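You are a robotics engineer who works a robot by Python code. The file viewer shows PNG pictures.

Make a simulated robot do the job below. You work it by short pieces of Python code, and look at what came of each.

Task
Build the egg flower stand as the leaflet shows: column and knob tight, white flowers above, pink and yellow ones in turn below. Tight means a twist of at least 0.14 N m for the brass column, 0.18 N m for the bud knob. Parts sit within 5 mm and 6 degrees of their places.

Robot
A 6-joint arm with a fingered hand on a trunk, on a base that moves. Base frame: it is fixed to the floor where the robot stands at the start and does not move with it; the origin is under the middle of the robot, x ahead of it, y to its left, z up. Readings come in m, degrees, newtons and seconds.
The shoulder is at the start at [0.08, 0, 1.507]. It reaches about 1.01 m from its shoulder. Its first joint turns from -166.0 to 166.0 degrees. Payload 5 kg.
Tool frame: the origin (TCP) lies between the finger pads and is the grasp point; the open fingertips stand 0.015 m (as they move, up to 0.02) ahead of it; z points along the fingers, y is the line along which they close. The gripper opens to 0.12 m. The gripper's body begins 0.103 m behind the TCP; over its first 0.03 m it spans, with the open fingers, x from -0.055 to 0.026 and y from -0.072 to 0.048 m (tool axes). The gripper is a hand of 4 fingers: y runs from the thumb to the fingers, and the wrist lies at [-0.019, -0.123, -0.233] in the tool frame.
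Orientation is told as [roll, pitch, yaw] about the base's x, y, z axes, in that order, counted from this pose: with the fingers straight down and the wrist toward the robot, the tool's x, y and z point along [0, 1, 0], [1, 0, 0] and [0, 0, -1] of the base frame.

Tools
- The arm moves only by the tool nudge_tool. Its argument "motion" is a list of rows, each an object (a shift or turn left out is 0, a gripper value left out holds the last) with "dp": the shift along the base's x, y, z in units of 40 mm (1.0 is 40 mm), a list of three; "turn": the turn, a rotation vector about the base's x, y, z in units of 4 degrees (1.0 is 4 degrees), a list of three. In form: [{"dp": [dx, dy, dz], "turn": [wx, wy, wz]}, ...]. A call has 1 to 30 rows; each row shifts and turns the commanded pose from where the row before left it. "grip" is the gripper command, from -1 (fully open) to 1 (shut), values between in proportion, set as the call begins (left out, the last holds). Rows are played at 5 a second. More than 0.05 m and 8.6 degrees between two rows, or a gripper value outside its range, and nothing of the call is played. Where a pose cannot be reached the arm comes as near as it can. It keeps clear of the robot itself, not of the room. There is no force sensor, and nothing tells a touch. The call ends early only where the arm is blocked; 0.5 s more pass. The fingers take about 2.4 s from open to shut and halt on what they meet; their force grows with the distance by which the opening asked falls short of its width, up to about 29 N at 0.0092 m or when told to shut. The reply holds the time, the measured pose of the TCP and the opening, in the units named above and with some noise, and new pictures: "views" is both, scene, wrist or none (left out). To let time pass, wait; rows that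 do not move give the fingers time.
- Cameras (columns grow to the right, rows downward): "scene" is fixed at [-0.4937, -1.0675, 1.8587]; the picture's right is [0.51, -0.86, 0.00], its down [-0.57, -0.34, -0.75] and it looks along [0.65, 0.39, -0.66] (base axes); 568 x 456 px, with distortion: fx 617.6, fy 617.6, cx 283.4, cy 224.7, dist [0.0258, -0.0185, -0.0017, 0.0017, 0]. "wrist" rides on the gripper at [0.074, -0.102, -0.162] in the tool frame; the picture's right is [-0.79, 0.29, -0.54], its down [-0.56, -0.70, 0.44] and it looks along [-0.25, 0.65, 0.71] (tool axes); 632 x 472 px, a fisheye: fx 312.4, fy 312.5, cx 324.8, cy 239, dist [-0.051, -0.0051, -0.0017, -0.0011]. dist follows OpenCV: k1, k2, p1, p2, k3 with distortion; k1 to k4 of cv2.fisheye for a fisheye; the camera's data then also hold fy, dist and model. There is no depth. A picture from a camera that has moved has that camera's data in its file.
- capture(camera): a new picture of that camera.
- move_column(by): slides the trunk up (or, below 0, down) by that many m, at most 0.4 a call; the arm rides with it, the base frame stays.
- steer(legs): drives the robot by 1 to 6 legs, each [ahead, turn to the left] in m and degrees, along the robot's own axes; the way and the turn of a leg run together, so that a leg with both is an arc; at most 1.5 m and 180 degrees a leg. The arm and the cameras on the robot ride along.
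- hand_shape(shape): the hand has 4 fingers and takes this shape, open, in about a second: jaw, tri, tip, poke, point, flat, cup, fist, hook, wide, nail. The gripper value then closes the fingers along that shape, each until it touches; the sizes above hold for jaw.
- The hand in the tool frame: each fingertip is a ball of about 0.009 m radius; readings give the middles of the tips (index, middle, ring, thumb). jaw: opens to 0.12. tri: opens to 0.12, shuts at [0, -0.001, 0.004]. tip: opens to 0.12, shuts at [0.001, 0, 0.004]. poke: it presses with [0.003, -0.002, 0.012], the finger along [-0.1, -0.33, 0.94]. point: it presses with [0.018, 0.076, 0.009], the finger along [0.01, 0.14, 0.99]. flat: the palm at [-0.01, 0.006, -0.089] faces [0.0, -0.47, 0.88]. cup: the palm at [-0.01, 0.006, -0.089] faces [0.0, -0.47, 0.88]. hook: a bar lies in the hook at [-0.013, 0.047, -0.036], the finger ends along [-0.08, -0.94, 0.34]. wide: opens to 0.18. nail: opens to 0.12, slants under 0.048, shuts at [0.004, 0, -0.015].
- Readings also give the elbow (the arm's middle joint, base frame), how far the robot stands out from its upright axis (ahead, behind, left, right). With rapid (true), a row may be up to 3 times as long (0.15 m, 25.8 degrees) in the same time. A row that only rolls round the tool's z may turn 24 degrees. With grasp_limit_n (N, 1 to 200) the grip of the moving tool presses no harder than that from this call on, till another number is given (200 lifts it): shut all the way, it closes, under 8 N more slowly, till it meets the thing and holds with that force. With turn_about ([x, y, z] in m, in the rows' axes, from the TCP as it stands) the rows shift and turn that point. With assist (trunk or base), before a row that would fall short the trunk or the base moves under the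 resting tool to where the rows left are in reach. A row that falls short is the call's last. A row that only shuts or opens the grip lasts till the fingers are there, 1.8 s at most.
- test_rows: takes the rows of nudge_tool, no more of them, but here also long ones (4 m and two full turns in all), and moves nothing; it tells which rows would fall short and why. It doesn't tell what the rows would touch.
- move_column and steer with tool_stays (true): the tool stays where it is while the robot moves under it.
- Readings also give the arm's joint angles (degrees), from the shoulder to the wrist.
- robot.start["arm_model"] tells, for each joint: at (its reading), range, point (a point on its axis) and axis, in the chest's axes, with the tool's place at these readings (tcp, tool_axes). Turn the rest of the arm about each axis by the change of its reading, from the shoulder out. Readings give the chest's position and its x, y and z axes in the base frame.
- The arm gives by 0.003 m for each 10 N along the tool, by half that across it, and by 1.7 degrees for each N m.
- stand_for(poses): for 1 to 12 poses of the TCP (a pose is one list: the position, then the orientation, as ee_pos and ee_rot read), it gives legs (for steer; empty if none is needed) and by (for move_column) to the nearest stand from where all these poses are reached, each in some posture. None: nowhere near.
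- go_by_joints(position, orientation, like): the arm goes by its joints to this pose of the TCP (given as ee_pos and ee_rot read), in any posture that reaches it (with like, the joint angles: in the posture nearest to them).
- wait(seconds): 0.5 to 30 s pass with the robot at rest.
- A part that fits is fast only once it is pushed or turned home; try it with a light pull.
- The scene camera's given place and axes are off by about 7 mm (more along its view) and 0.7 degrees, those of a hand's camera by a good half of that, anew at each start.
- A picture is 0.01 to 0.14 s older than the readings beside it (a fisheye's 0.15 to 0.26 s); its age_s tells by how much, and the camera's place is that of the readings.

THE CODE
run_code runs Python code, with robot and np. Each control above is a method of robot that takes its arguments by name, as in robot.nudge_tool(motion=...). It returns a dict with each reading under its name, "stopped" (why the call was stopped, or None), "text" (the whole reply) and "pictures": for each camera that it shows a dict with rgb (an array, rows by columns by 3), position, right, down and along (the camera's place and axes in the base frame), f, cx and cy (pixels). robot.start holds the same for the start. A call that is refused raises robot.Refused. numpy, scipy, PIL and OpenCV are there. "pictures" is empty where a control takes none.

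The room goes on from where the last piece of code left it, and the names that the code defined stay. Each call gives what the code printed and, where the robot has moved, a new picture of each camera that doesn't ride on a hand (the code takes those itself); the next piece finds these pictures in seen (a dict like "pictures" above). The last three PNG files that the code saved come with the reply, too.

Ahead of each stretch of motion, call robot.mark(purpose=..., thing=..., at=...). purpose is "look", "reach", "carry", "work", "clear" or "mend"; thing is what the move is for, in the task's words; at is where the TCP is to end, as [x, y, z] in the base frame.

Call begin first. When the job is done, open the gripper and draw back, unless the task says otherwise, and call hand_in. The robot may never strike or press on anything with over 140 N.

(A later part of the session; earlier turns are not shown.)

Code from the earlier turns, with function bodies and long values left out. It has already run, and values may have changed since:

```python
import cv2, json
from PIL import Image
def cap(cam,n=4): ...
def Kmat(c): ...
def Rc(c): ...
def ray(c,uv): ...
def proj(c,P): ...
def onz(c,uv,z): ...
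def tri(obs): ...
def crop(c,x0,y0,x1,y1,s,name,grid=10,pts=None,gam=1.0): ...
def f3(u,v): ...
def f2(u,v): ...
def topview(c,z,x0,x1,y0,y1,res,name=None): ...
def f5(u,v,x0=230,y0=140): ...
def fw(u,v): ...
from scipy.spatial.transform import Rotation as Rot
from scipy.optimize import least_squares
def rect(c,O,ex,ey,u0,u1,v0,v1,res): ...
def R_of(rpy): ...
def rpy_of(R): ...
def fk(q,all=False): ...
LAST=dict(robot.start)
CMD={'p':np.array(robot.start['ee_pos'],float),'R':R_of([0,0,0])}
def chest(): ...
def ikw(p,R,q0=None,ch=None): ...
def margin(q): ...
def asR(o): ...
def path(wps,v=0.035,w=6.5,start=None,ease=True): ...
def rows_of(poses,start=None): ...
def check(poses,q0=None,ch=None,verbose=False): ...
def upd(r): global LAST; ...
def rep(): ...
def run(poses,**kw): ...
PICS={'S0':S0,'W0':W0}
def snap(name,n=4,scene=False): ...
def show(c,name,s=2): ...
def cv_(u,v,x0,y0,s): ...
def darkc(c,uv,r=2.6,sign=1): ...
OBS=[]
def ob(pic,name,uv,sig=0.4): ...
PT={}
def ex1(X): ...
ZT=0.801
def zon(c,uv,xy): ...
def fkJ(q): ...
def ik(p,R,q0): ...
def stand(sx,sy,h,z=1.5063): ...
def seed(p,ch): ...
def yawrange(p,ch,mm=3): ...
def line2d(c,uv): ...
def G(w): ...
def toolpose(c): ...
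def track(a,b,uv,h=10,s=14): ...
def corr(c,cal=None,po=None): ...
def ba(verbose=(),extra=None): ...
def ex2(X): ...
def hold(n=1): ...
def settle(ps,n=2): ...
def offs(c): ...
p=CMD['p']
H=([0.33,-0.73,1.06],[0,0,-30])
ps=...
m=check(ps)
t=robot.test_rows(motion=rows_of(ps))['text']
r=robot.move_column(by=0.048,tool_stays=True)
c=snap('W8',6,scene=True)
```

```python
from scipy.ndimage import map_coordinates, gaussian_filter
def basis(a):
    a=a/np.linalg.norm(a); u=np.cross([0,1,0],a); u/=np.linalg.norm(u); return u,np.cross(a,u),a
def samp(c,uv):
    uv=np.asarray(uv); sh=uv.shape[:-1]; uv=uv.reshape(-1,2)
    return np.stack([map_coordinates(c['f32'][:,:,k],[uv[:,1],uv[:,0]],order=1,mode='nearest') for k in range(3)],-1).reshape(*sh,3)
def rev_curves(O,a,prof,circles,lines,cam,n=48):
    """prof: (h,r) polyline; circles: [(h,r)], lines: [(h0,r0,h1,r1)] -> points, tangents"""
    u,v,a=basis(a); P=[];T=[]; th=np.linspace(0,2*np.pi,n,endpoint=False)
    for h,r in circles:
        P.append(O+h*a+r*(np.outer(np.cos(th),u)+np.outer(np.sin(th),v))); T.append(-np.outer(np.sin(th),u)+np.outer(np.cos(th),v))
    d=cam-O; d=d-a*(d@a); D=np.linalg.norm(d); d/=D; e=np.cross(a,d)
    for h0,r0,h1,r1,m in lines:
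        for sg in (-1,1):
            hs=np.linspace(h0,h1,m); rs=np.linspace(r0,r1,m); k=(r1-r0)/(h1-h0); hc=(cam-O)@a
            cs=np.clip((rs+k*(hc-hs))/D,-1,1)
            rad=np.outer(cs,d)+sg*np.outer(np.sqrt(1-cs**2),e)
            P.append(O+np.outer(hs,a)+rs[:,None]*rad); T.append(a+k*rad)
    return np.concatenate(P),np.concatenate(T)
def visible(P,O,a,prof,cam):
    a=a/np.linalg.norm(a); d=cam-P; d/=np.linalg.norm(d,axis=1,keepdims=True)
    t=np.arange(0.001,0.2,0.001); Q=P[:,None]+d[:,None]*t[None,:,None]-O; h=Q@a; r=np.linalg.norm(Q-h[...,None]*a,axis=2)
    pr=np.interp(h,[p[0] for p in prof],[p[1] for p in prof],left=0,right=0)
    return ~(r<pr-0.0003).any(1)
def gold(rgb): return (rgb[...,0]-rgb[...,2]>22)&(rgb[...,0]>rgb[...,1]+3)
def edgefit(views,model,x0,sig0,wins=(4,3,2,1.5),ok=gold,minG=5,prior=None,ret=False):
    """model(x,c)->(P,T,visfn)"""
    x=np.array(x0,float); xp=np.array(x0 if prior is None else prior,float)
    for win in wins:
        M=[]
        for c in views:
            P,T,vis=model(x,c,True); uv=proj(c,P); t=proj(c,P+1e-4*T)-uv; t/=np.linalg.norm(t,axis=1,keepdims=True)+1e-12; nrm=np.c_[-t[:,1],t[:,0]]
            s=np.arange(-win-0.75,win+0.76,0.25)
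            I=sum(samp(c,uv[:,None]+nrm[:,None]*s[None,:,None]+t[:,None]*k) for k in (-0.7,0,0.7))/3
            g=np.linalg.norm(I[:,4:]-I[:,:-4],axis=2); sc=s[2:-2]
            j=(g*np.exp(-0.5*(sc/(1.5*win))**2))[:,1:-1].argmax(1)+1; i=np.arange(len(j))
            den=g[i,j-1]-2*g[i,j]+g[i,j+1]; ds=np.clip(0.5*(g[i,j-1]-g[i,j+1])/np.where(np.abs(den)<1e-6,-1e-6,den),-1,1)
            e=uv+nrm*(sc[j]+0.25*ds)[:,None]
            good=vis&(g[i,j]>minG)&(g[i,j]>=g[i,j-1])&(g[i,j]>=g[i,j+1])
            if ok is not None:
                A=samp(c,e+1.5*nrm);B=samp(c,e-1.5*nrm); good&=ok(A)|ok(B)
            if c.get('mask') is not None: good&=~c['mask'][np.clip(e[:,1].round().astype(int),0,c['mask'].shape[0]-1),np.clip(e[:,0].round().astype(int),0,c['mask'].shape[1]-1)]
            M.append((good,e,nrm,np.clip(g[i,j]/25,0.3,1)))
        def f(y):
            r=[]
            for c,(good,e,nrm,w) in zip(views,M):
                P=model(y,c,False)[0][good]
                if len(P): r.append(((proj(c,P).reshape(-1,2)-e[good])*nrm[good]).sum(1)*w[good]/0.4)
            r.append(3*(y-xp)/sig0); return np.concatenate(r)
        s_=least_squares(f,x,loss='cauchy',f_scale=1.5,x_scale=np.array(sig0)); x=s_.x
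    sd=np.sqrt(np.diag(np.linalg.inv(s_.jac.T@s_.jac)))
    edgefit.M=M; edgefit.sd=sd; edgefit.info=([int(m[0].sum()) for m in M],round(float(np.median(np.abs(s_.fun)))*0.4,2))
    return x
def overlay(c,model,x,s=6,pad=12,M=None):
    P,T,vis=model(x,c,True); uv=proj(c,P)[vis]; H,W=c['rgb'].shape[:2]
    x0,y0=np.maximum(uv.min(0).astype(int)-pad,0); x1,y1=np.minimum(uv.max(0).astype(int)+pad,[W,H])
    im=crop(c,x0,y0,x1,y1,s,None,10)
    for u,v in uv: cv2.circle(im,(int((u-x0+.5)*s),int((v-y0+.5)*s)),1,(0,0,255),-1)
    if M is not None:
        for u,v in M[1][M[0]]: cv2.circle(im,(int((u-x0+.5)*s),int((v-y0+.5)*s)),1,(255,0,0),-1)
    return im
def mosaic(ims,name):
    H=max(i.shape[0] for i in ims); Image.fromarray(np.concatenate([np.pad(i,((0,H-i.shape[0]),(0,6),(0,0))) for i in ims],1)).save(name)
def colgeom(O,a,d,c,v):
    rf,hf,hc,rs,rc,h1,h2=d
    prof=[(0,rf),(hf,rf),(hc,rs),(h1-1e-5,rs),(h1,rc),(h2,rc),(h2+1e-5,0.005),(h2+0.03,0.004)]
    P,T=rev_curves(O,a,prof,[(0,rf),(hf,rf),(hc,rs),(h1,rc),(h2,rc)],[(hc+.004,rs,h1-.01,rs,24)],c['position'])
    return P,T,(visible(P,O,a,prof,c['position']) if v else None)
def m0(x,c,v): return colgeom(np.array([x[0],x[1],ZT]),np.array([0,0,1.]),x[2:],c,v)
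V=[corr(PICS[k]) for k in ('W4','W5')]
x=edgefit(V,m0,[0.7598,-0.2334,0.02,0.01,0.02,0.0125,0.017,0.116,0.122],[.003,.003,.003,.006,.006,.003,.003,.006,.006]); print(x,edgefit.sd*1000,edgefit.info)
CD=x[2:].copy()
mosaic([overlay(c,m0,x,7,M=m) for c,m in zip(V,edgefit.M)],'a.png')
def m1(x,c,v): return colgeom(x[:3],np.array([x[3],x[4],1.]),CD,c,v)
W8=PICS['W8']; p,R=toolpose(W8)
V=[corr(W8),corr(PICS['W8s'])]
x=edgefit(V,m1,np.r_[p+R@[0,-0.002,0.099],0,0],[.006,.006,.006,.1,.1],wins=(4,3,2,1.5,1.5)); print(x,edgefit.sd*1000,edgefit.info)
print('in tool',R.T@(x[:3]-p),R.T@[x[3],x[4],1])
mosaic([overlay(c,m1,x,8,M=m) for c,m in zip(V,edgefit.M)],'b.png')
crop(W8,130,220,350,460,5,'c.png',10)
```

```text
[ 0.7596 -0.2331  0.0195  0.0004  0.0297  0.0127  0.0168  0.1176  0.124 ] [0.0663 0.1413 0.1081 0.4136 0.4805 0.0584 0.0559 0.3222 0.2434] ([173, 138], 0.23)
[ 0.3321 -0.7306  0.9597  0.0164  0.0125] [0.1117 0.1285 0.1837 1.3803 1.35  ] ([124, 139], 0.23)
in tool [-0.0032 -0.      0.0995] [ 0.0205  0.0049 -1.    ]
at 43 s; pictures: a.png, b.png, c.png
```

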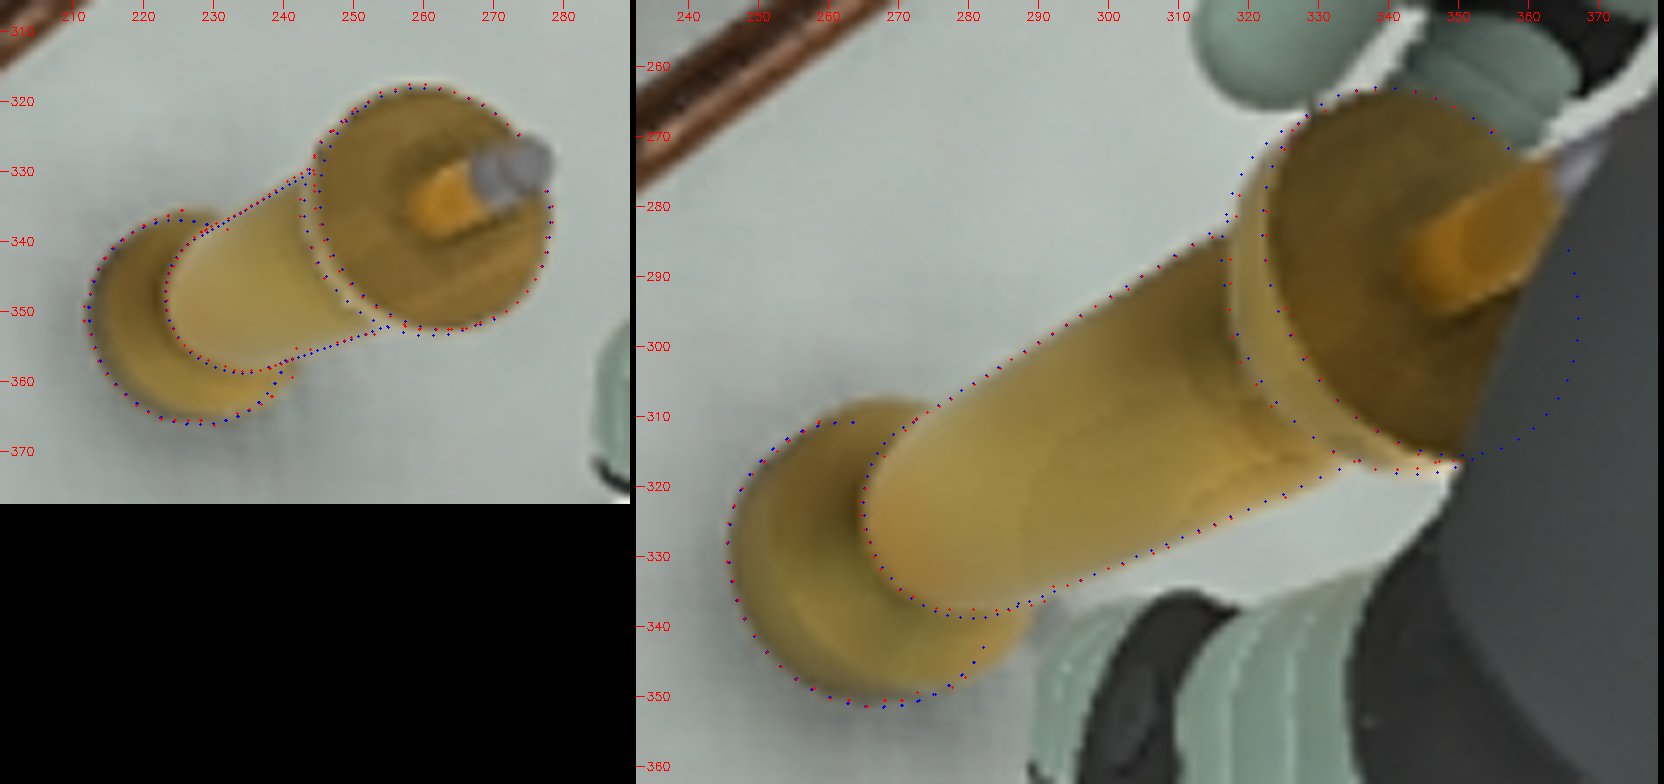

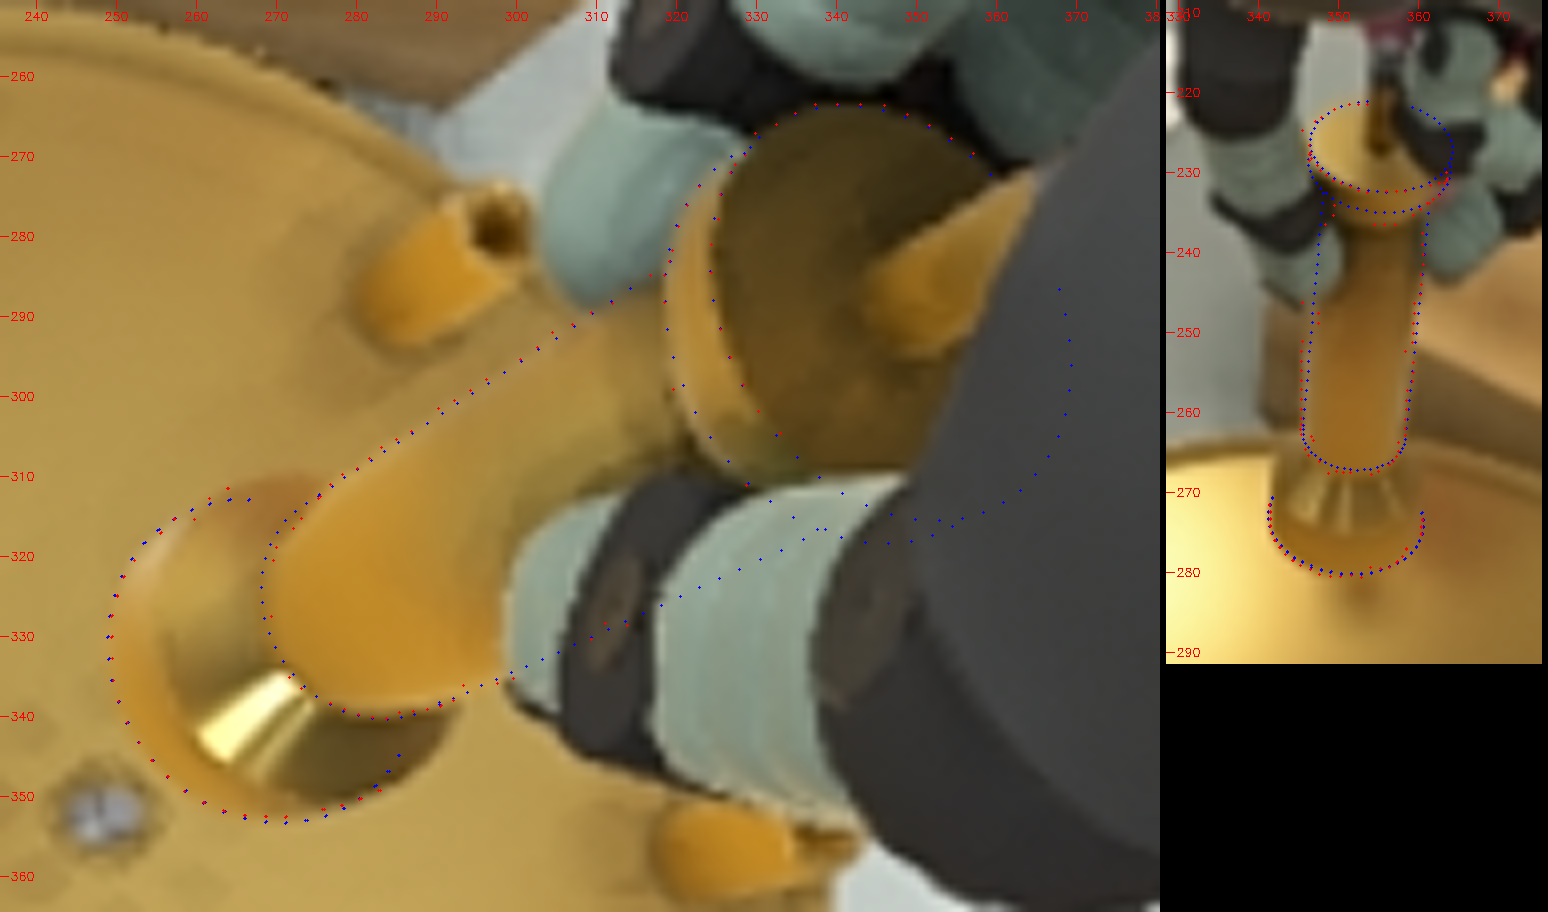

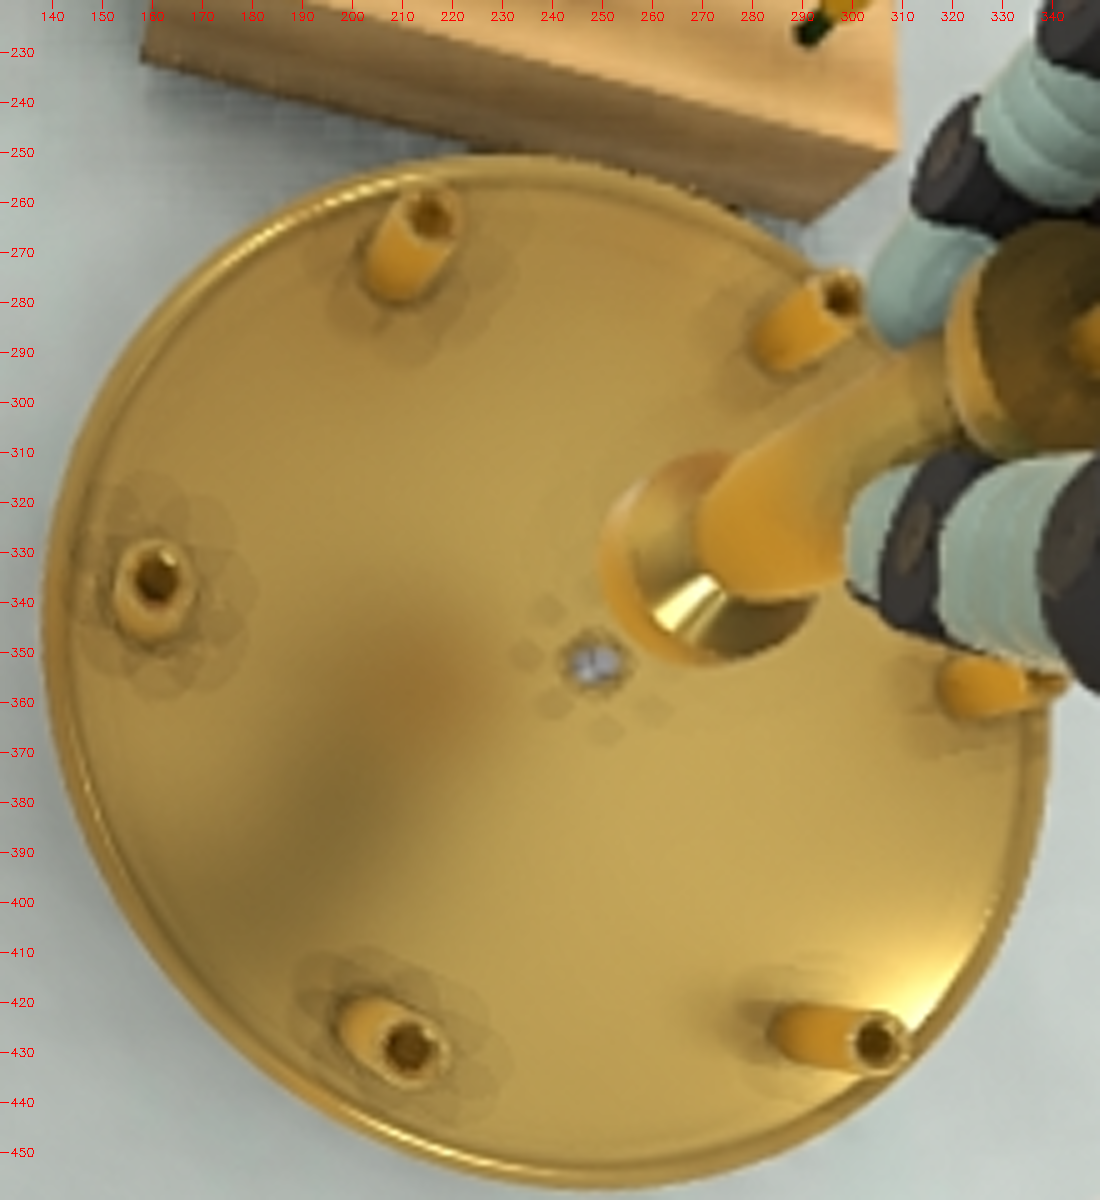

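```python
W7=PICS['W7']
for n,uv in [('L0',(429,217)),('L1',(156,577)),('L2',(408,1048)),('L3',(876,1043)),('L5',(841,298))]:
    u=darkc(W8,cv_(*uv,130,220,5),4.8); ob('W8',n,u,0.25); u7=darkc(W7,u-[1.6,2],4.8); ob('W7',n,u7,0.25); print(n,u,cv_(*uv,130,220,5),u7)
ob('W8','stud',cv_(234,822,220,250,8),.4); ob('W7','stud',cv_(218,801,220,250,8),.4)
for n,uv,sg in [('P',f2(417,42),.4),('rackFLb',f2(315,458),.5),('rackFL',f2(321,422),.5),('rackFR',f2(615,496),.5),('leafBR',f2(183,498),.6),('st00',f2(376,391),.5),('st01',f2(483,421),.5),('st02',f2(582,449),.5),('leafTR',f2(295,47),.6),('pb1',f2(312,90),.7)]:
    ob('W7',n,uv,sg)
    try: ob('W8',n,track(W7,W8,uv,8,6),sg)
    except Exception as e: print(n,e)
ob('W5','collar',proj(corr(PICS['W5']),[0.7596,-0.2331,0.925]),.6)
OBS[:]=[o for o in OBS if o[0]!='W5']
ba(('L0','L1','L2','L3','L5','stud','rackFLb','P','st00','leafTR','leafBR','pb1','rackFL','rackFR'),ex2)
def hexfit(views,x0):
    def S(x): 
        a=x[3]+np.radians(60)*np.arange(6); return np.c_[x[0]+x[4]*np.cos(a),x[1]+x[4]*np.sin(a),np.full(6,x[2])]
    def f(x):
        r=[]
        for c,d in views:
            for k,uv in d.items(): r.append((proj(c,S(x)[k])-uv)/0.25)
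        return np.r_[np.concatenate(r),(x[4]-x0[4])/0.0002]
    s=least_squares(f,x0,x_scale=0.001); return s.x,S(s.x),np.sqrt(np.mean(s.fun**2))*.25
def Lobs(p): return {int(n[1]):uv for p_,n,uv,s in OBS if p_==p and n[0]=='L' and len(n)==2}
x0=[0.324,-0.74,0.903,np.radians(24),0.107]
for vs in (['S0'],['W7'],['W8'],['S0','W8'],['S0','W7','W8','W1']): print(vs,hexfit([(corr(PICS[p]),Lobs(p)) for p in vs],x0)[::2])
print([np.linalg.norm(PT[a]-PT[b]) for a,b in [('L0','L3'),('L2','L5'),('L0','L1'),('L1','L2')]])
CD[1]=0.012
p,R=toolpose(W8)
for V in ([corr(W8),corr(PICS['W8s'])],[corr(W8)]):
    x=edgefit(V,m1,np.r_[p+R@[-0.003,0,0.0995],0.016,0.012],[.004,.004,.002,.1,.1],wins=(2.5,2,1.5,1.5)); print(x,edgefit.sd*1000,edgefit.info,'in tool',R.T@(x[:3]-p),R.T@[x[3],x[4],1])
```

```text
L0 [215.4195 263.0466] [215.4 263. ] [214.0208 260.4937]
L1 [160.594  336.3927] [160.8 335. ] [159.1257 333.756 ]
L2 [210.5772 429.4953] [211.2 429.2] [208.8228 427.1042]
L3 [304.3286 428.0619] [304.8 428.2] [302.936  425.9317]
L5 [297.651  279.7468] [297.8 279.2] [296.0386 277.5022]
cal s [-3.4 -3.2  0.9 -0.4 -0.2 -1.2] 
cal w [-1.1  0.  -1.6 -2.8  5.5  2.8] 
sd [2.9 2.8 3.7 1.9 1.7 1.9 0.7 0.7 2.2 1.8 2.  1.9] rms 0.5521517016969394
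{'W0': [0.3, 0.0, -0.2, 0.4, 1.2, 0.7], 'W1': [-0.2, 3.1, 1.8, 4.2, 0.9, 1.5], 'W2': [-1.5, 1.1, -0.1, 3.4, 0.5, -2.8], 'W4': [-0.0, -0.0, -0.1, 0.1, -0.3, -0.6], 'W7': [0.0, -0.0, 0.3, -0.1, -0.9, -1.6], 'W8': [-0.2, 0.1, -0.0, -1.0, 0.6, 1.8]}
L0 [ 0.4219 -0.6967  0.9031] [1.  1.2 1.7] [('S0', (0.1, 0.1)), ('W1', (0.1, -0.1)), ('W2', (0.1, -0.2)), ('W8', (-0.1, 0.1)), ('W7', (-0.1, 0.1))]
L1 [ 0.3347 -0.6338  0.9033] [1.  1.3 1.7] [('S0', (-0.0, 0.2)), ('W1', (0.1, 0.1)), ('W8', (-0.0, -0.1)), ('W7', (-0.0, -0.2))]
L2 [ 0.2378 -0.6769  0.903 ] [1.1 1.3 1.7] [('S0', (-0.1, -0.1)), ('W1', (-0.1, 0.1)), ('W8', (-0.0, -0.0)), ('W7', (0.2, -0.0))]
L3 [ 0.2267 -0.7838  0.9029] [1.2 1.3 1.7] [('S0', (-0.1, 0.0)), ('W1', (0.0, -0.1)), ('W8', (0.0, 0.1)), ('W7', (0.0, -0.0))]
L5 [ 0.4106 -0.8031  0.9031] [1.  1.3 1.7] [('S0', (-0.0, 0.0)), ('W1', (-0.1, -0.1)), ('W2', (-0.1, 0.2)), ('W8', (0.1, 0.0)), ('W7', (0.1, -0.1))]
P [ 0.9128 -0.6164  0.9529] [1.1 1.4 1.8] [('S0', (-0.2, -0.1)), ('W2', (0.2, -0.1)), ('W1', (0.9, 0.9)), ('W4', (-0.1, 0.1)), ('W7', (-0.1, 0.2)), ('W8', (0.1, 0.1))]
leafBR [ 0.4572 -0.5302  0.8058] [1.2 1.5 1.8] [('S0', (0.5, -0.4)), ('W0', (-0.0, 0.3)), ('W1', (-0.0, -0.3)), ('W2', (0.1, -0.6)), ('W7', (-0.4, 0.6)), ('W8', (-0.3, 0.6))]
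leafTR [ 0.6052 -0.5458  1.0647] [1.9 1.4 1.9] [('S0', (0.2, -0.7)), ('W0', (0.4, -0.3)), ('W1', (-0.2, 0.0)), ('W7', (-0.0, 0.3)), ('W8', (-0.0, 0.8))]
pb1 [ 0.8569 -0.5319  0.8995] [1.3 1.7 2. ] [('S0', (-0.5, 0.2)), ('W2', (-0.6, 0.4)), ('W4', (-0.3, 0.3)), ('W7', (1.6, -0.7)), ('W8', (1.5, -0.8))]
rackFL [ 0.5047 -0.6298  0.8581] [1.1 1.3 1.9] [('S0', (-0.2, 0.1)), ('W1', (-0.0, 0.8)), ('W2', (-0.1, 0.2)), ('W7', (0.2, -0.5)), ('W8', (0.3, -0.4))]
rackFLb [ 0.5068 -0.631   0.8014] [1.2 1.4 1.9] [('W1', (0.1, -0.3)), ('W2', (0.5, -0.2)), ('W0', (-0.5, -0.2)), ('W7', (-0.2, 0.2)), ('W8', (-0.1, 0.1))]
rackFR [ 0.4803 -0.8569  0.8562] [1.3 1.5 2.1] [('S0', (0.1, -0.2)), ('W1', (-0.6, -0.0)), ('W7', (-0.3, 0.3)), ('W8', (1.0, 0.2))]
st00 [ 0.534  -0.666   0.8611] [1.1 1.3 1.8] [('S0', (0.2, 0.1)), ('W1', (0.0, 0.0)), ('W2', (0.2, 0.2)), ('W7', (-0.3, -0.0)), ('W8', (-0.1, -0.2))]
stud [ 0.3246 -0.7403  0.8739] [1.1 1.4 1.9] [('S0', (0.0, 0.0)), ('W1', (0.0, -0.0)), ('W8', (-0.3, -0.1)), ('W7', (0.2, 0.1))]
['S0'] (array([ 0.3228, -0.7409,  0.9048,  0.4204,  0.107 ]), np.float64(0.06340267897627969))
['W7'] (array([ 0.3241, -0.7402,  0.9026,  0.4186,  0.107 ]), np.float64(0.28929062223310575))
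['W8'] (array([ 0.3242, -0.7403,  0.9026,  0.4193,  0.107 ]), np.float64(0.23923094602010073))
['S0', 'W8'] (array([ 0.3242, -0.7402,  0.9029,  0.4196,  0.107 ]), np.float64(0.18899416572460545))
['S0', 'W7', 'W8', 'W1'] (array([ 0.3241, -0.7402,  0.9029,  0.419 ,  0.1069]), np.float64(0.2104770051089809))
[np.float64(0.21375228605721003), np.float64(0.21398815931009824), np.float64(0.10747427571416543), np.float64(0.10607003583087565)]
[ 0.3321 -0.7309  0.9594  0.0161  0.0153] [0.1115 0.1287 0.1647 1.3599 1.3353] ([125, 140], 0.2) in tool [-0.0034  0.0001  0.0997] [ 0.0228  0.0032 -1.    ]
[ 0.3325 -0.7318  0.9597  0.0118  0.0238] [0.1503 0.2791 0.4739 2.009  2.1326] ([110], 0.22) in tool [-0.004   0.0009  0.0994] [ 0.028  -0.0048 -0.9999]
at 43 s; pictures: none, as the robot has not moved
```

```python
TC=np.array([0.3241,-0.7402]); TA=0.419; 
def Lpos(k,z=0.903): a=TA+np.radians(60)*k; return np.array([TC[0]+0.107*np.cos(a),TC[1]+0.107*np.sin(a),z])
def msock(x,c,v):
    zb,zt,r,ri=x; Ps=[];Ts=[];Vs=[]
    for k in range(6):
        O=Lpos(k,zb); h=zt-zb; prof=[(0,r),(h,r)]
        P,T=rev_curves(O,np.array([0,0,1.]),prof,[(0,r),(h,r),(h,ri)],[(0.003,r,h-.003,r,6)],c['position'],n=24)
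        Ps.append(P);Ts.append(T)
        if v: Vs.append(visible(P,O,np.array([0,0,1.]),prof,c['position']))
    return np.concatenate(Ps),np.concatenate(Ts),(np.concatenate(Vs) if v else None)
V=[corr(PICS[k]) for k in ('S0','W1','W8')]
x=edgefit(V,msock,[0.871,0.903,0.008,0.004],[.005,.003,.002,.002],wins=(2,1.5,1.2)); print(x,edgefit.sd*1000,edgefit.info)
mosaic([overlay(V[0],msock,x,7,M=edgefit.M[0]),overlay(V[1],msock,x,6,M=edgefit.M[1])],'a.png')
ZF=x[0]
def align(a_t,yaw,up=np.array([0,0,1.])):
    R=R_of([0,0,yaw]); a=R@(a_t/np.linalg.norm(a_t)); up=up/np.linalg.norm(up); ax=np.cross(a,up); s=np.linalg.norm(ax)
    return Rot.from_rotvec(ax/max(s,1e-12)*np.arctan2(s,a@up)).as_matrix()@R
col_t=np.array([-0.0034,0.0001,0.0997]); cola_t=np.array([0.0228,0.0032,-1])
print(yawrange([TC[0],TC[1],0.985],chest()))
print(offs(W8))
```

```text
[0.8704 0.9031 0.0084 0.0045] [0.33   0.0958 0.0459 0.0479] ([272, 215, 271], 0.2)
[(-171, [47.0, 21.0, 0.0, 80.0, -37.0, -110.0, 98.0]), (29, [72.0, 30.0, 0.0, 66.0, 35.0, -110.0, -108.0])]
(array([ 0.0039,  0.0018, -0.0008]), array([0.1667, 0.1132, 0.2352]))
at 43 s; pictures: a.png
```

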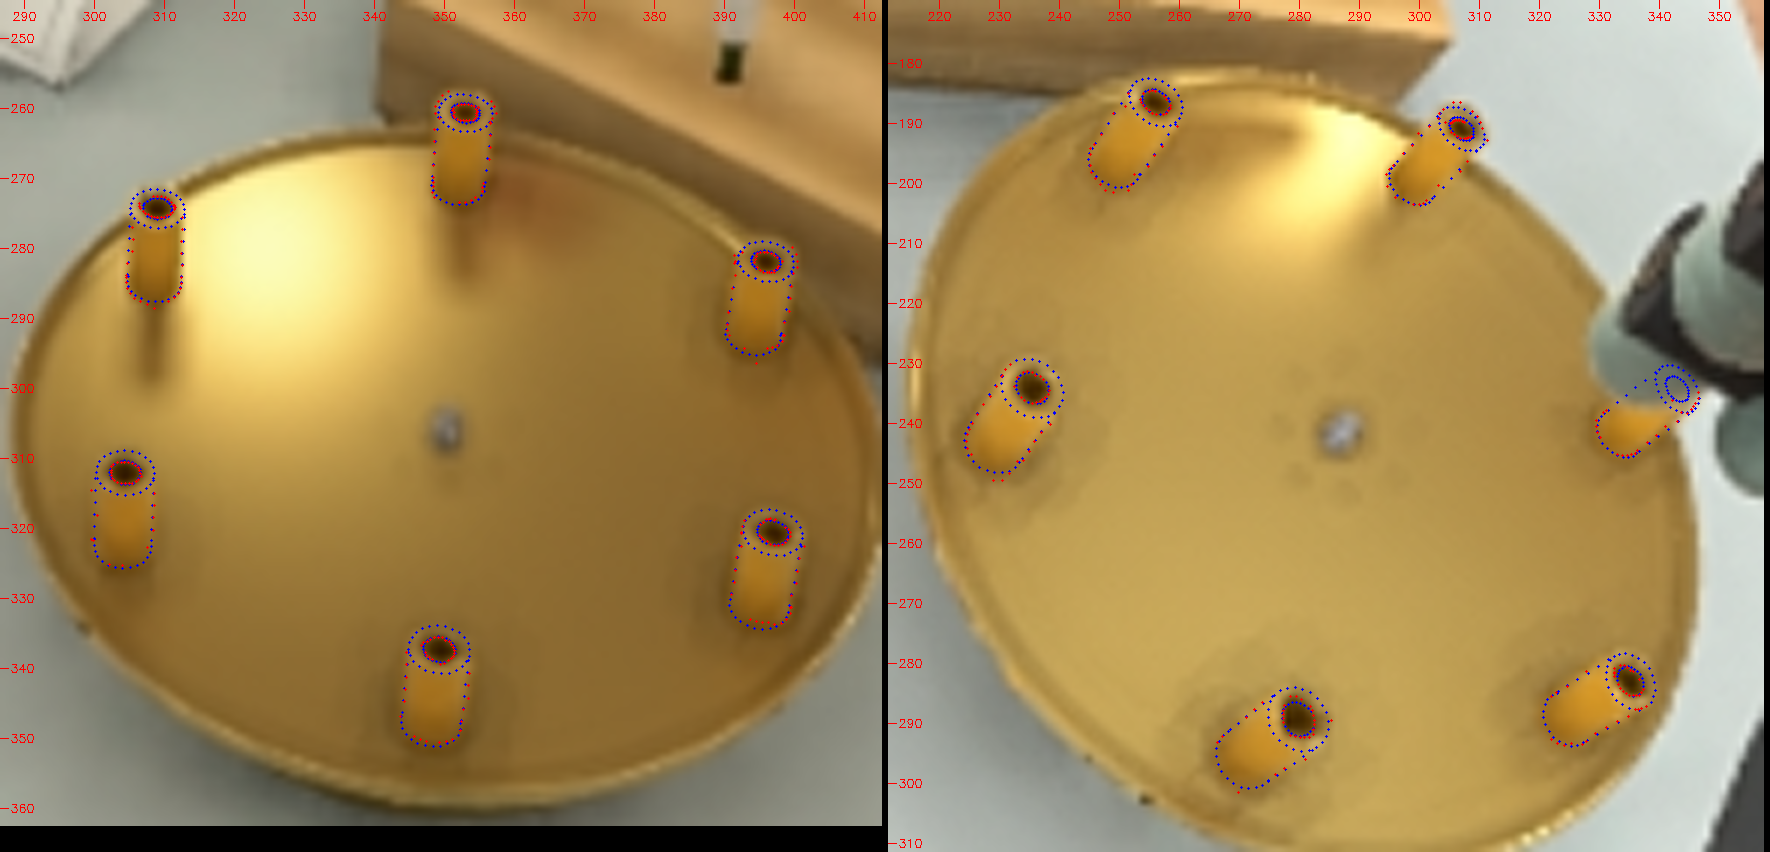

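```python
def resync(c):
    p,R=toolpose(c); CMD['p'],CMD['R']=p,R
resync(W8)
R=align(cola_t,25); p=np.array([TC[0],TC[1],0.886])-R@col_t
ps=path([(p+[0,0,0.025],align(cola_t,15)),(p,R)],v=0.015,w=6.5); print(len(ps),check(ps)[:2])
run(settle(ps,2)); print(LAST['fingertips'])
c=snap('W9',6,scene=True); print(offs(c)); p,R=toolpose(c)
V=[corr(c),corr(PICS['W9s'])]
x=edgefit(V,m1,np.r_[p+R@col_t,0,0],[.004,.004,.002,.1,.1],wins=(2.5,2,1.5,1.5)); print(x,edgefit.sd*1000,edgefit.info,'in tool',R.T@(x[:3]-p),R.T@[x[3],x[4],1])
mosaic([overlay(c_,m1,x,8,M=m) for c_,m in zip(V,edgefit.M)],'b.png')
def findL(c,ks=range(6),r=None):
    d={}; cc=corr(c)
    for k in ks:
        uv=proj(cc,Lpos(k)); rr=r or 1.35*0.0045*cc['f']/np.linalg.norm(Lpos(k)-cc['position'])
        if not(6<uv[0]<c['rgb'].shape[1]-6 and 6<uv[1]<c['rgb'].shape[0]-6): continue
        u=darkc(c,uv,max(rr,2.6)); d[k]=(u,(u-uv).round(1))
    return d
print(findL(c)); show(c,'a.png')
```

```text
10 (np.float64(5.2), np.float64(0.0))
t 45.9 pos [0.32, -0.7373, 0.9874] rot [1.3, -0.4, 24.8] w 0.0133 err mm [-3.2  2.1  1.6] deg [ 0.09 -0.2  -0.2 ] q [72.7, 29.1, 0.0, 67.9, 36.0, -110.3, -103.6] stopped None
[[0.012, 0.0145, 0.005], [-0.0127, 0.015, 0.0044], [-0.0327, -0.0061, -0.0781], [0.0005, -0.0196, 0.0035]]
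(array([-0.0013,  0.0028,  0.0009]), array([ 0.1475, -0.0863, -0.023 ]))
[ 0.3251 -0.7381  0.8836  0.0077  0.0064] [0.2686 0.1039 0.4426 2.5447 1.1282] ([113, 119], 0.29) in tool [-0.0052  0.0015  0.103 ] [ 0.027   0.0154 -0.9996]
{0: (array([321.733 , 247.0616]), array([5.7, 1.1])), 1: (array([216.5533, 229.535 ]), array([-1.9, -1.6])), 2: (array([154.7341, 324.8093]), array([-2.2, -0.2])), 3: (array([229.9577, 437.5773]), array([-2.1, -1.6])), 4: (array([341.8953, 421.0891]), array([-1.8, -1.2])), 5: (array([366.2407, 318.8006]), array([ -4.3, -10.2]))}
at 46 s; pictures: scene, b.png, a.png
```

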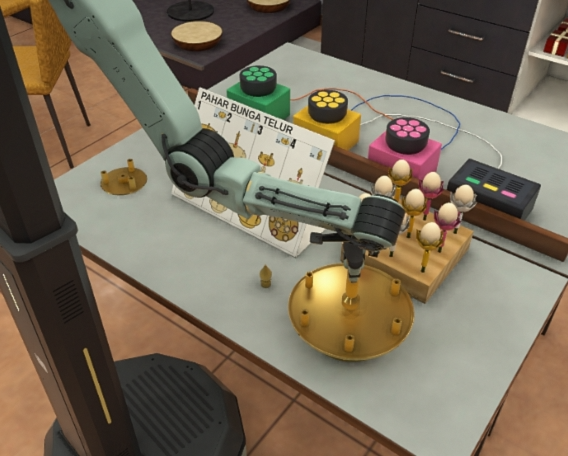

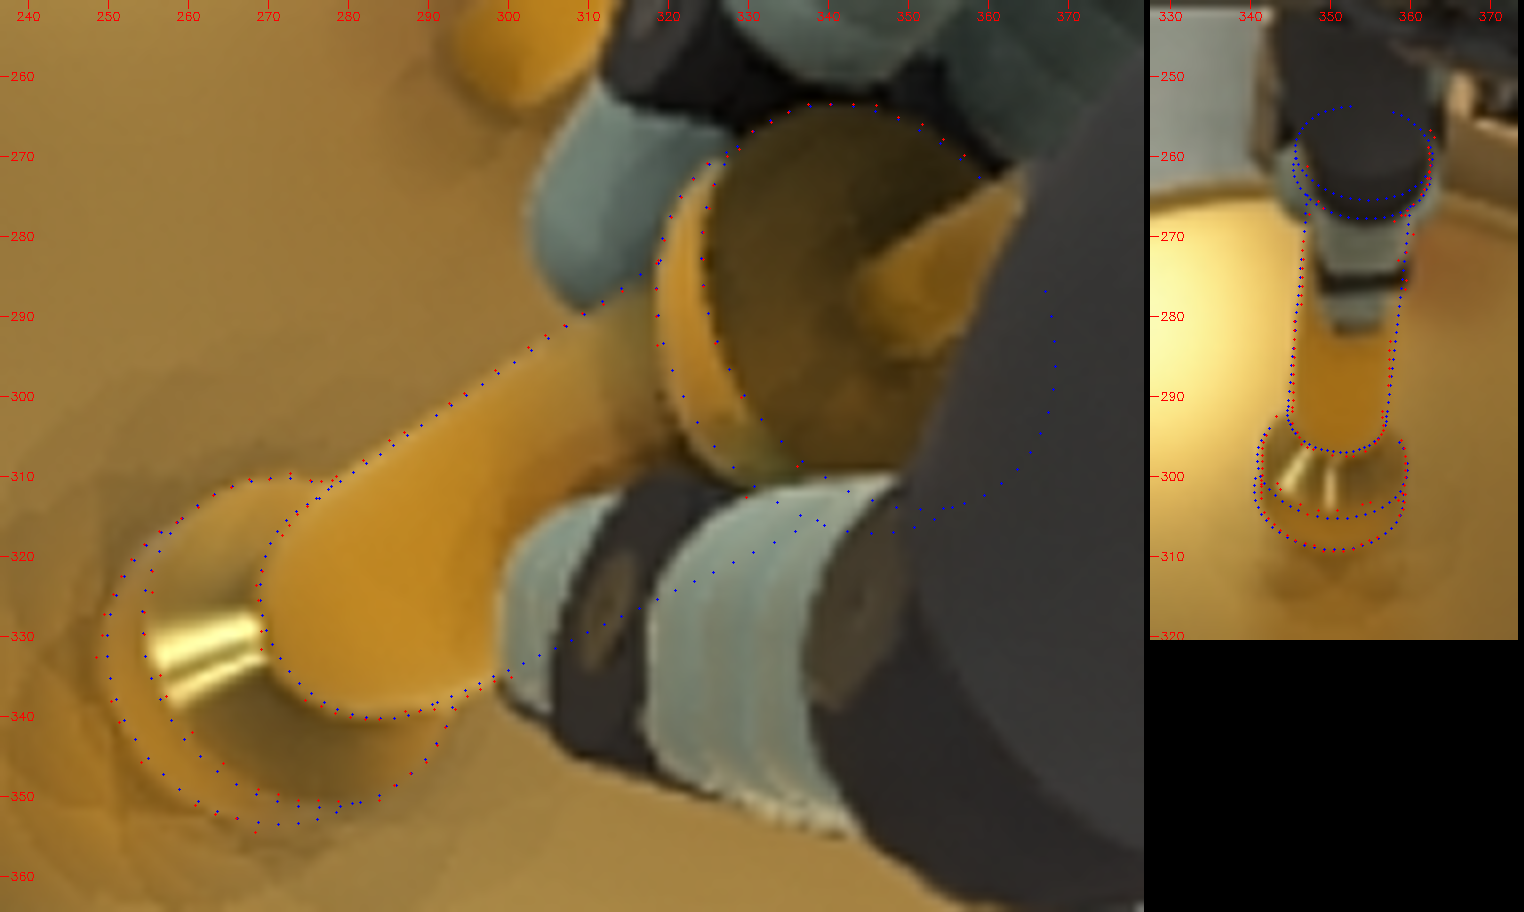

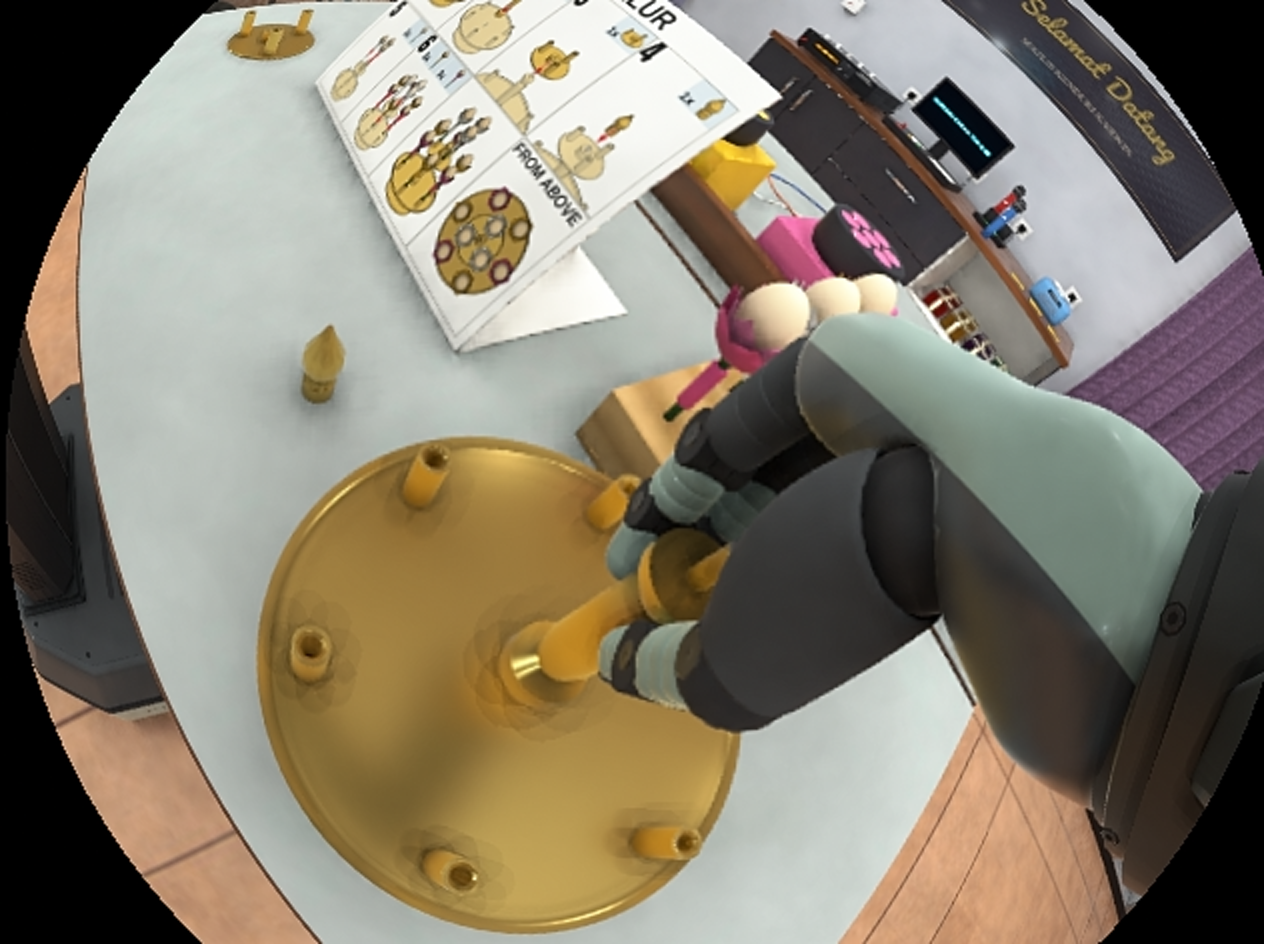

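```python
def resect(c,obs,sp=0.002,sr=0.003,verbose=True):
    X=np.array([o[0] for o in obs]);U=np.array([o[1] for o in obs]);S=np.array([o[2] if len(o)>2 else 0.3 for o in obs])[:,None]
    f=lambda x: np.r_[((proj(corr(c,None,x),X).reshape(-1,2)-U)/S).ravel(),x/[sp,sp,sp,sr,sr,sr]]
    s=least_squares(f,np.zeros(6),x_scale=0.001,loss='soft_l1',f_scale=2); c['po']=s.x
    if verbose: print('po',(s.x*1000).round(1),'res',(proj(corr(c),X).reshape(-1,2)-U).round(1).tolist())
def truepose(c):
    p,R=toolpose(c); a=corr(c,None,np.zeros(6)); b=corr(c)
    D=Rc(b)@np.linalg.inv(Rc(a)); D=Rot.from_matrix(D).as_matrix()
    return b['position']+D@(p-a['position']),D@R
def toffs(c):
    p,R=truepose(c); return (p-c['cmd_p']),np.degrees(Rot.from_matrix(R@c['cmd_R'].T).as_rotvec())
c=PICS['W9']; d=findL(c,[1,2,3,4])
resect(c,[(Lpos(k),d[k][0]) for k in d]+[(PT['leafBR'],f2(458,350),0.8),(PT['leafTR'],f2(779,96),0.8),(PT['leafBL'],f2(316,85),0.8),(PT['rackFLb'],f2(577,433),0.7),(PT['st00'],f2(671,414),0.6),(PT['knobtip'],f2(331,324),0.7)])
print(toffs(c),toffs(W8),toffs(W7))
p,R=truepose(c); print('foot by in-hand pose',p+R@col_t,R@cola_t)
V=[corr(c),corr(PICS['W9s'])]
x=edgefit(V,m1,np.r_[p+R@col_t,0,0],[.004,.004,.002,.1,.1],wins=(2.5,2,1.5,1.5)); print(x,edgefit.sd*1000,edgefit.info,'in tool',R.T@(x[:3]-p),R.T@[x[3],x[4],1])
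print(TC)
```

```text
po [ 2.   0.7  0.3 -2.6 -0.3  1.7] res [[-0.1, 0.3], [0.2, -1.2], [-0.0, 0.2], [0.1, 0.0], [-0.7, -0.3], [1.6, -0.4], [-1.7, -1.1], [0.4, 0.2], [-0.5, 0.7], [0.0, 1.0]]
(array([-0.0005,  0.0007,  0.0011]), array([ 0.131 ,  0.021 , -0.1625])) (array([ 0.0037,  0.002 , -0.001 ]), array([0.1906, 0.0993, 0.1163])) (array([ 0.0008,  0.001 , -0.0011]), array([-0.0092,  0.1013, -0.0459]))
foot by in-hand pose [ 0.3235 -0.7392  0.8871] [ 0.0004 -0.0023  1.0003]
[ 0.3232 -0.7397  0.8877  0.0018  0.003 ] [0.1964 0.1178 0.3824 2.0543 1.2077] ([111, 118], 0.26) in tool [-0.0036 -0.0004  0.0991] [ 0.027   0.0067 -0.9996]
[ 0.3241 -0.7402]
at 46 s; pictures: none, as the robot has not moved
```

```python
p=CMD['p']+[0.0008,-0.0007,0]; R=CMD['R']
ps=[(p+[0,0,-0.004],R),(p+[0,0,-0.008],R),(p+[0,0,-0.010],R),(p+[0,0,-0.012],R)]
run(settle(ps,2)); print(LAST['fingertips'])
def look_tray(name,ks=(1,2,3,4),model=m1,foot_t=None,sc=True):
    c=snap(name,5,scene=True); d=findL(c,ks); resect(c,[(Lpos(k),d[k][0]) for k in d])
    print('offs',toffs(c),'reading',offs(c)); return c
c=look_tray('W10'); p,R=truepose(c)
V=[corr(c),corr(PICS['W10s'])]
x=edgefit(V,m1,np.r_[p+R@col_t,0,0],[.004,.004,.002,.1,.1],wins=(2.5,2,1.5,1.5)); print(x,edgefit.sd*1000,edgefit.info,'in tool',R.T@(x[:3]-p),R.T@[x[3],x[4],1])
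mosaic([overlay(c_,m1,x,8,M=m) for c_,m in zip(V,edgefit.M)],'b.png')
```

```text
t 47.2 pos [0.3227, -0.74, 0.9745] rot [1.2, -0.4, 24.9] w 0.0133 err mm [-1.3  0.1  0.7] deg [-0.   -0.24 -0.1 ] q [72.7, 29.4, 0.0, 65.4, 35.6, -108.6, -104.9] stopped None
[[0.0108, 0.0151, 0.0051], [-0.0127, 0.015, 0.0044], [-0.0327, -0.0061, -0.0781], [0.0005, -0.0196, 0.0035]]
po [ 0.  -0.2  0.7 -5.2  1.3  0.9] res [[-0.1, 0.5], [0.1, -0.7], [-0.0, 0.1], [0.1, 0.0]]
offs (array([-0.001 ,  0.0011,  0.0019]), array([-0.0832,  0.0052, -0.2782])) reading (array([-0.0012,  0.0019,  0.0026]), array([ 0.0909, -0.1184, -0.0505]))
[ 0.3248 -0.7401  0.8752  0.001   0.0037] [0.1869 0.0967 0.3704 1.8126 1.0508] ([118, 119], 0.26) in tool [-0.0039  0.0009  0.1005] [ 0.0244  0.005  -0.9997]
at 47 s; pictures: scene, b.png
```

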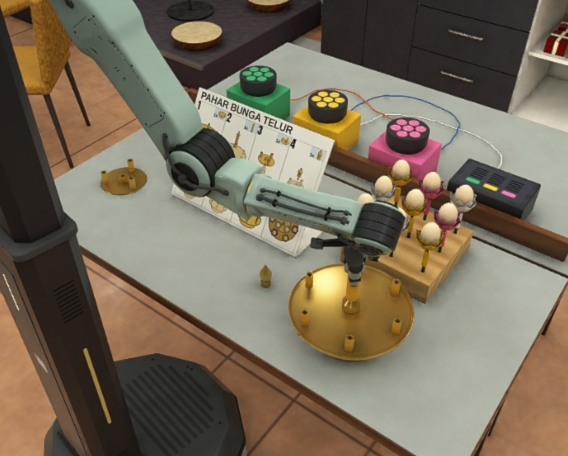

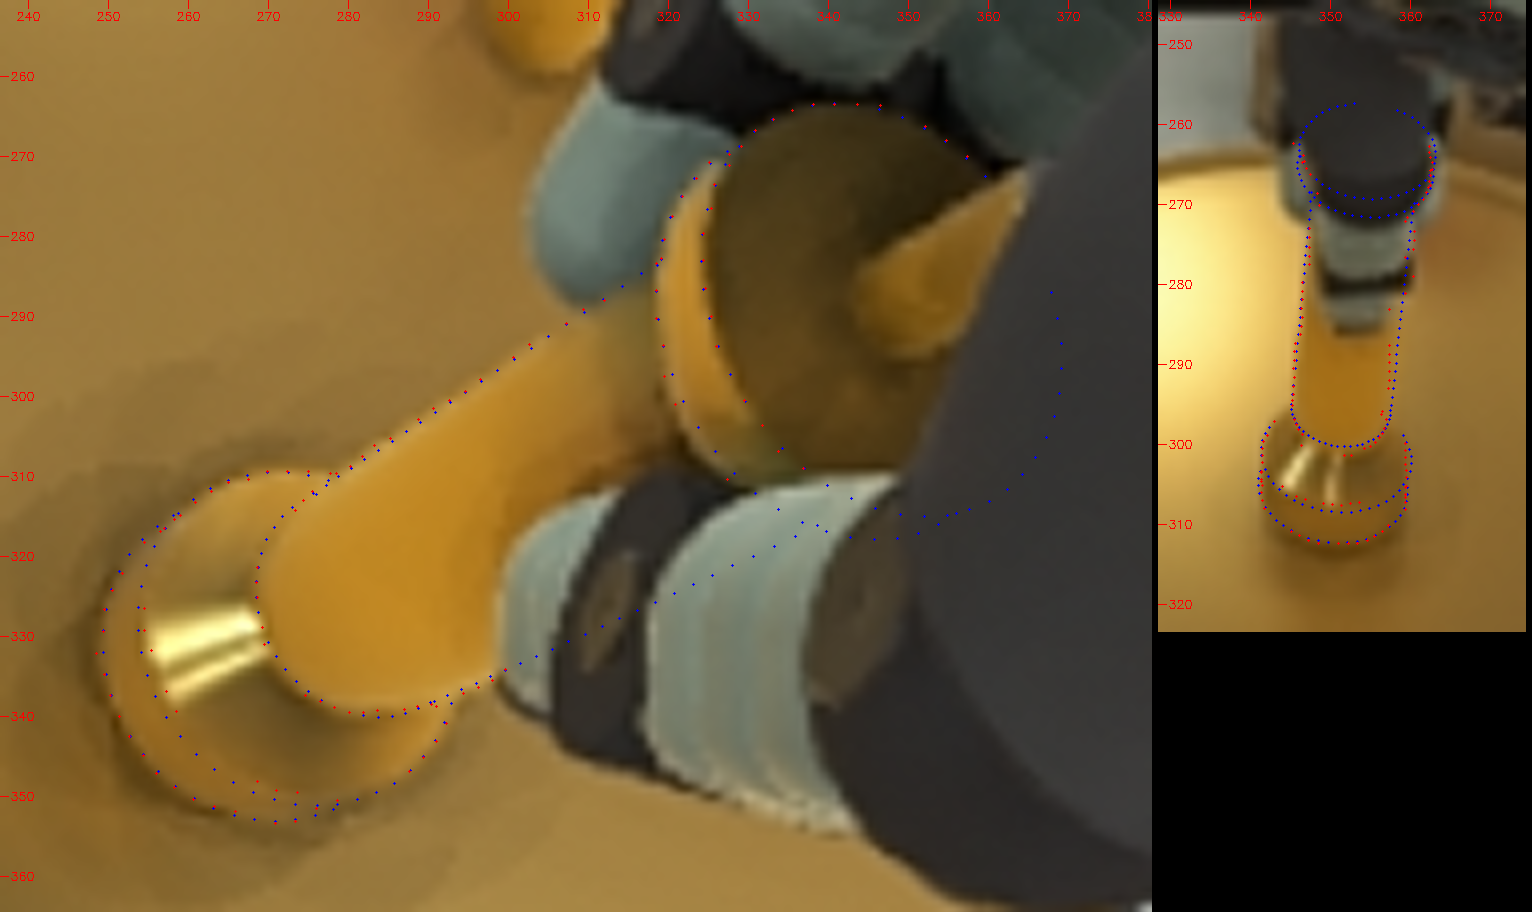

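```python
def spin(deg,dz,axis_xy,step=8.0,start=None,dz0=0):
    p0,R0=(CMD['p'],CMD['R']) if start is None else start
    n=int(np.ceil(abs(deg)/step)); w=np.ones(n+1); w[0]=w[-1]=0.5
    if n<3: w=np.ones(n)
    ts=np.cumsum(w)/w.sum(); A=np.array([axis_xy[0],axis_xy[1],0]); out=[]
    for t in ts:
        Q=Rot.from_euler('z',deg*t,degrees=True).as_matrix(); out.append((A+Q@(p0-A)+[0,0,dz0+dz*t],Q@R0))
    return out
robot.mark(purpose='work',thing='brass column',at=[TC[0],TC[1],0.971])
AX=(CMD['p']+CMD['R']@col_t)[:2]; print(AX); AX=(AX+TC)/2
ps=spin(-96,-0.001,AX,dz0=-0.001); print(check(ps)[:2])
run(settle(ps,2)); print(LAST['fingertips'])
c=snap('W11',5,scene=True); print(offs(c)); print(findL(c)); print(findL(PICS['W11s']))
show(c,'a.png'); crop(PICS['W11s'],280,220,430,370,7,'b.png')
```

```text
[ 0.3249 -0.7409]
(np.float64(8.6), np.float64(0.0))
t 50.3 pos [0.3236, -0.7385, 0.9742] rot [1.3, -0.3, -71.0] w 0.0133 err mm [-1.4  1.6  2.4] deg [-0.11 -0.03  0.  ] q [65.9, 3.0, 0.0, 103.4, 7.6, -69.9, -10.0] stopped None
[[0.0115, 0.0138, 0.0056], [-0.0102, 0.0161, 0.0044], [-0.0327, -0.0061, -0.0781], [-0.0006, -0.02, 0.004]]
(array([-0.0009,  0.0008,  0.0031]), array([-0.106 , -0.1451,  0.0796]))
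{0: (array([167.3674, 267.5226]), array([0.4, 1. ])), 1: (array([184.678 , 403.5498]), array([0.9, 1.3])), 2: (array([310.0041, 444.6423]), array([0.8, 0.6])), 3: (array([375.6955, 361.538 ]), array([-0.2, -4.1])), 4: (array([351.0487, 262.503 ]), array([ 1.7, -5.3])), 5: (array([260.974 , 217.3998]), array([0.3, 0.4]))}
{0: (array([355.8071, 258.0596]), array([ 2.8, -2.6])), 1: (array([308.9134, 274.1762]), array([-0.1, -0.2])), 2: (array([304.3535, 312.0494]), array([-0., -0.])), 3: (array([349.4471, 337.3582]), array([0.2, 0. ])), 4: (array([397.2044, 320.662 ]), array([0.3, 0. ])), 5: (array([396.0131, 281.8452]), array([ 0.1, -0.1]))}
at 50 s; pictures: scene, a.png, b.png
```

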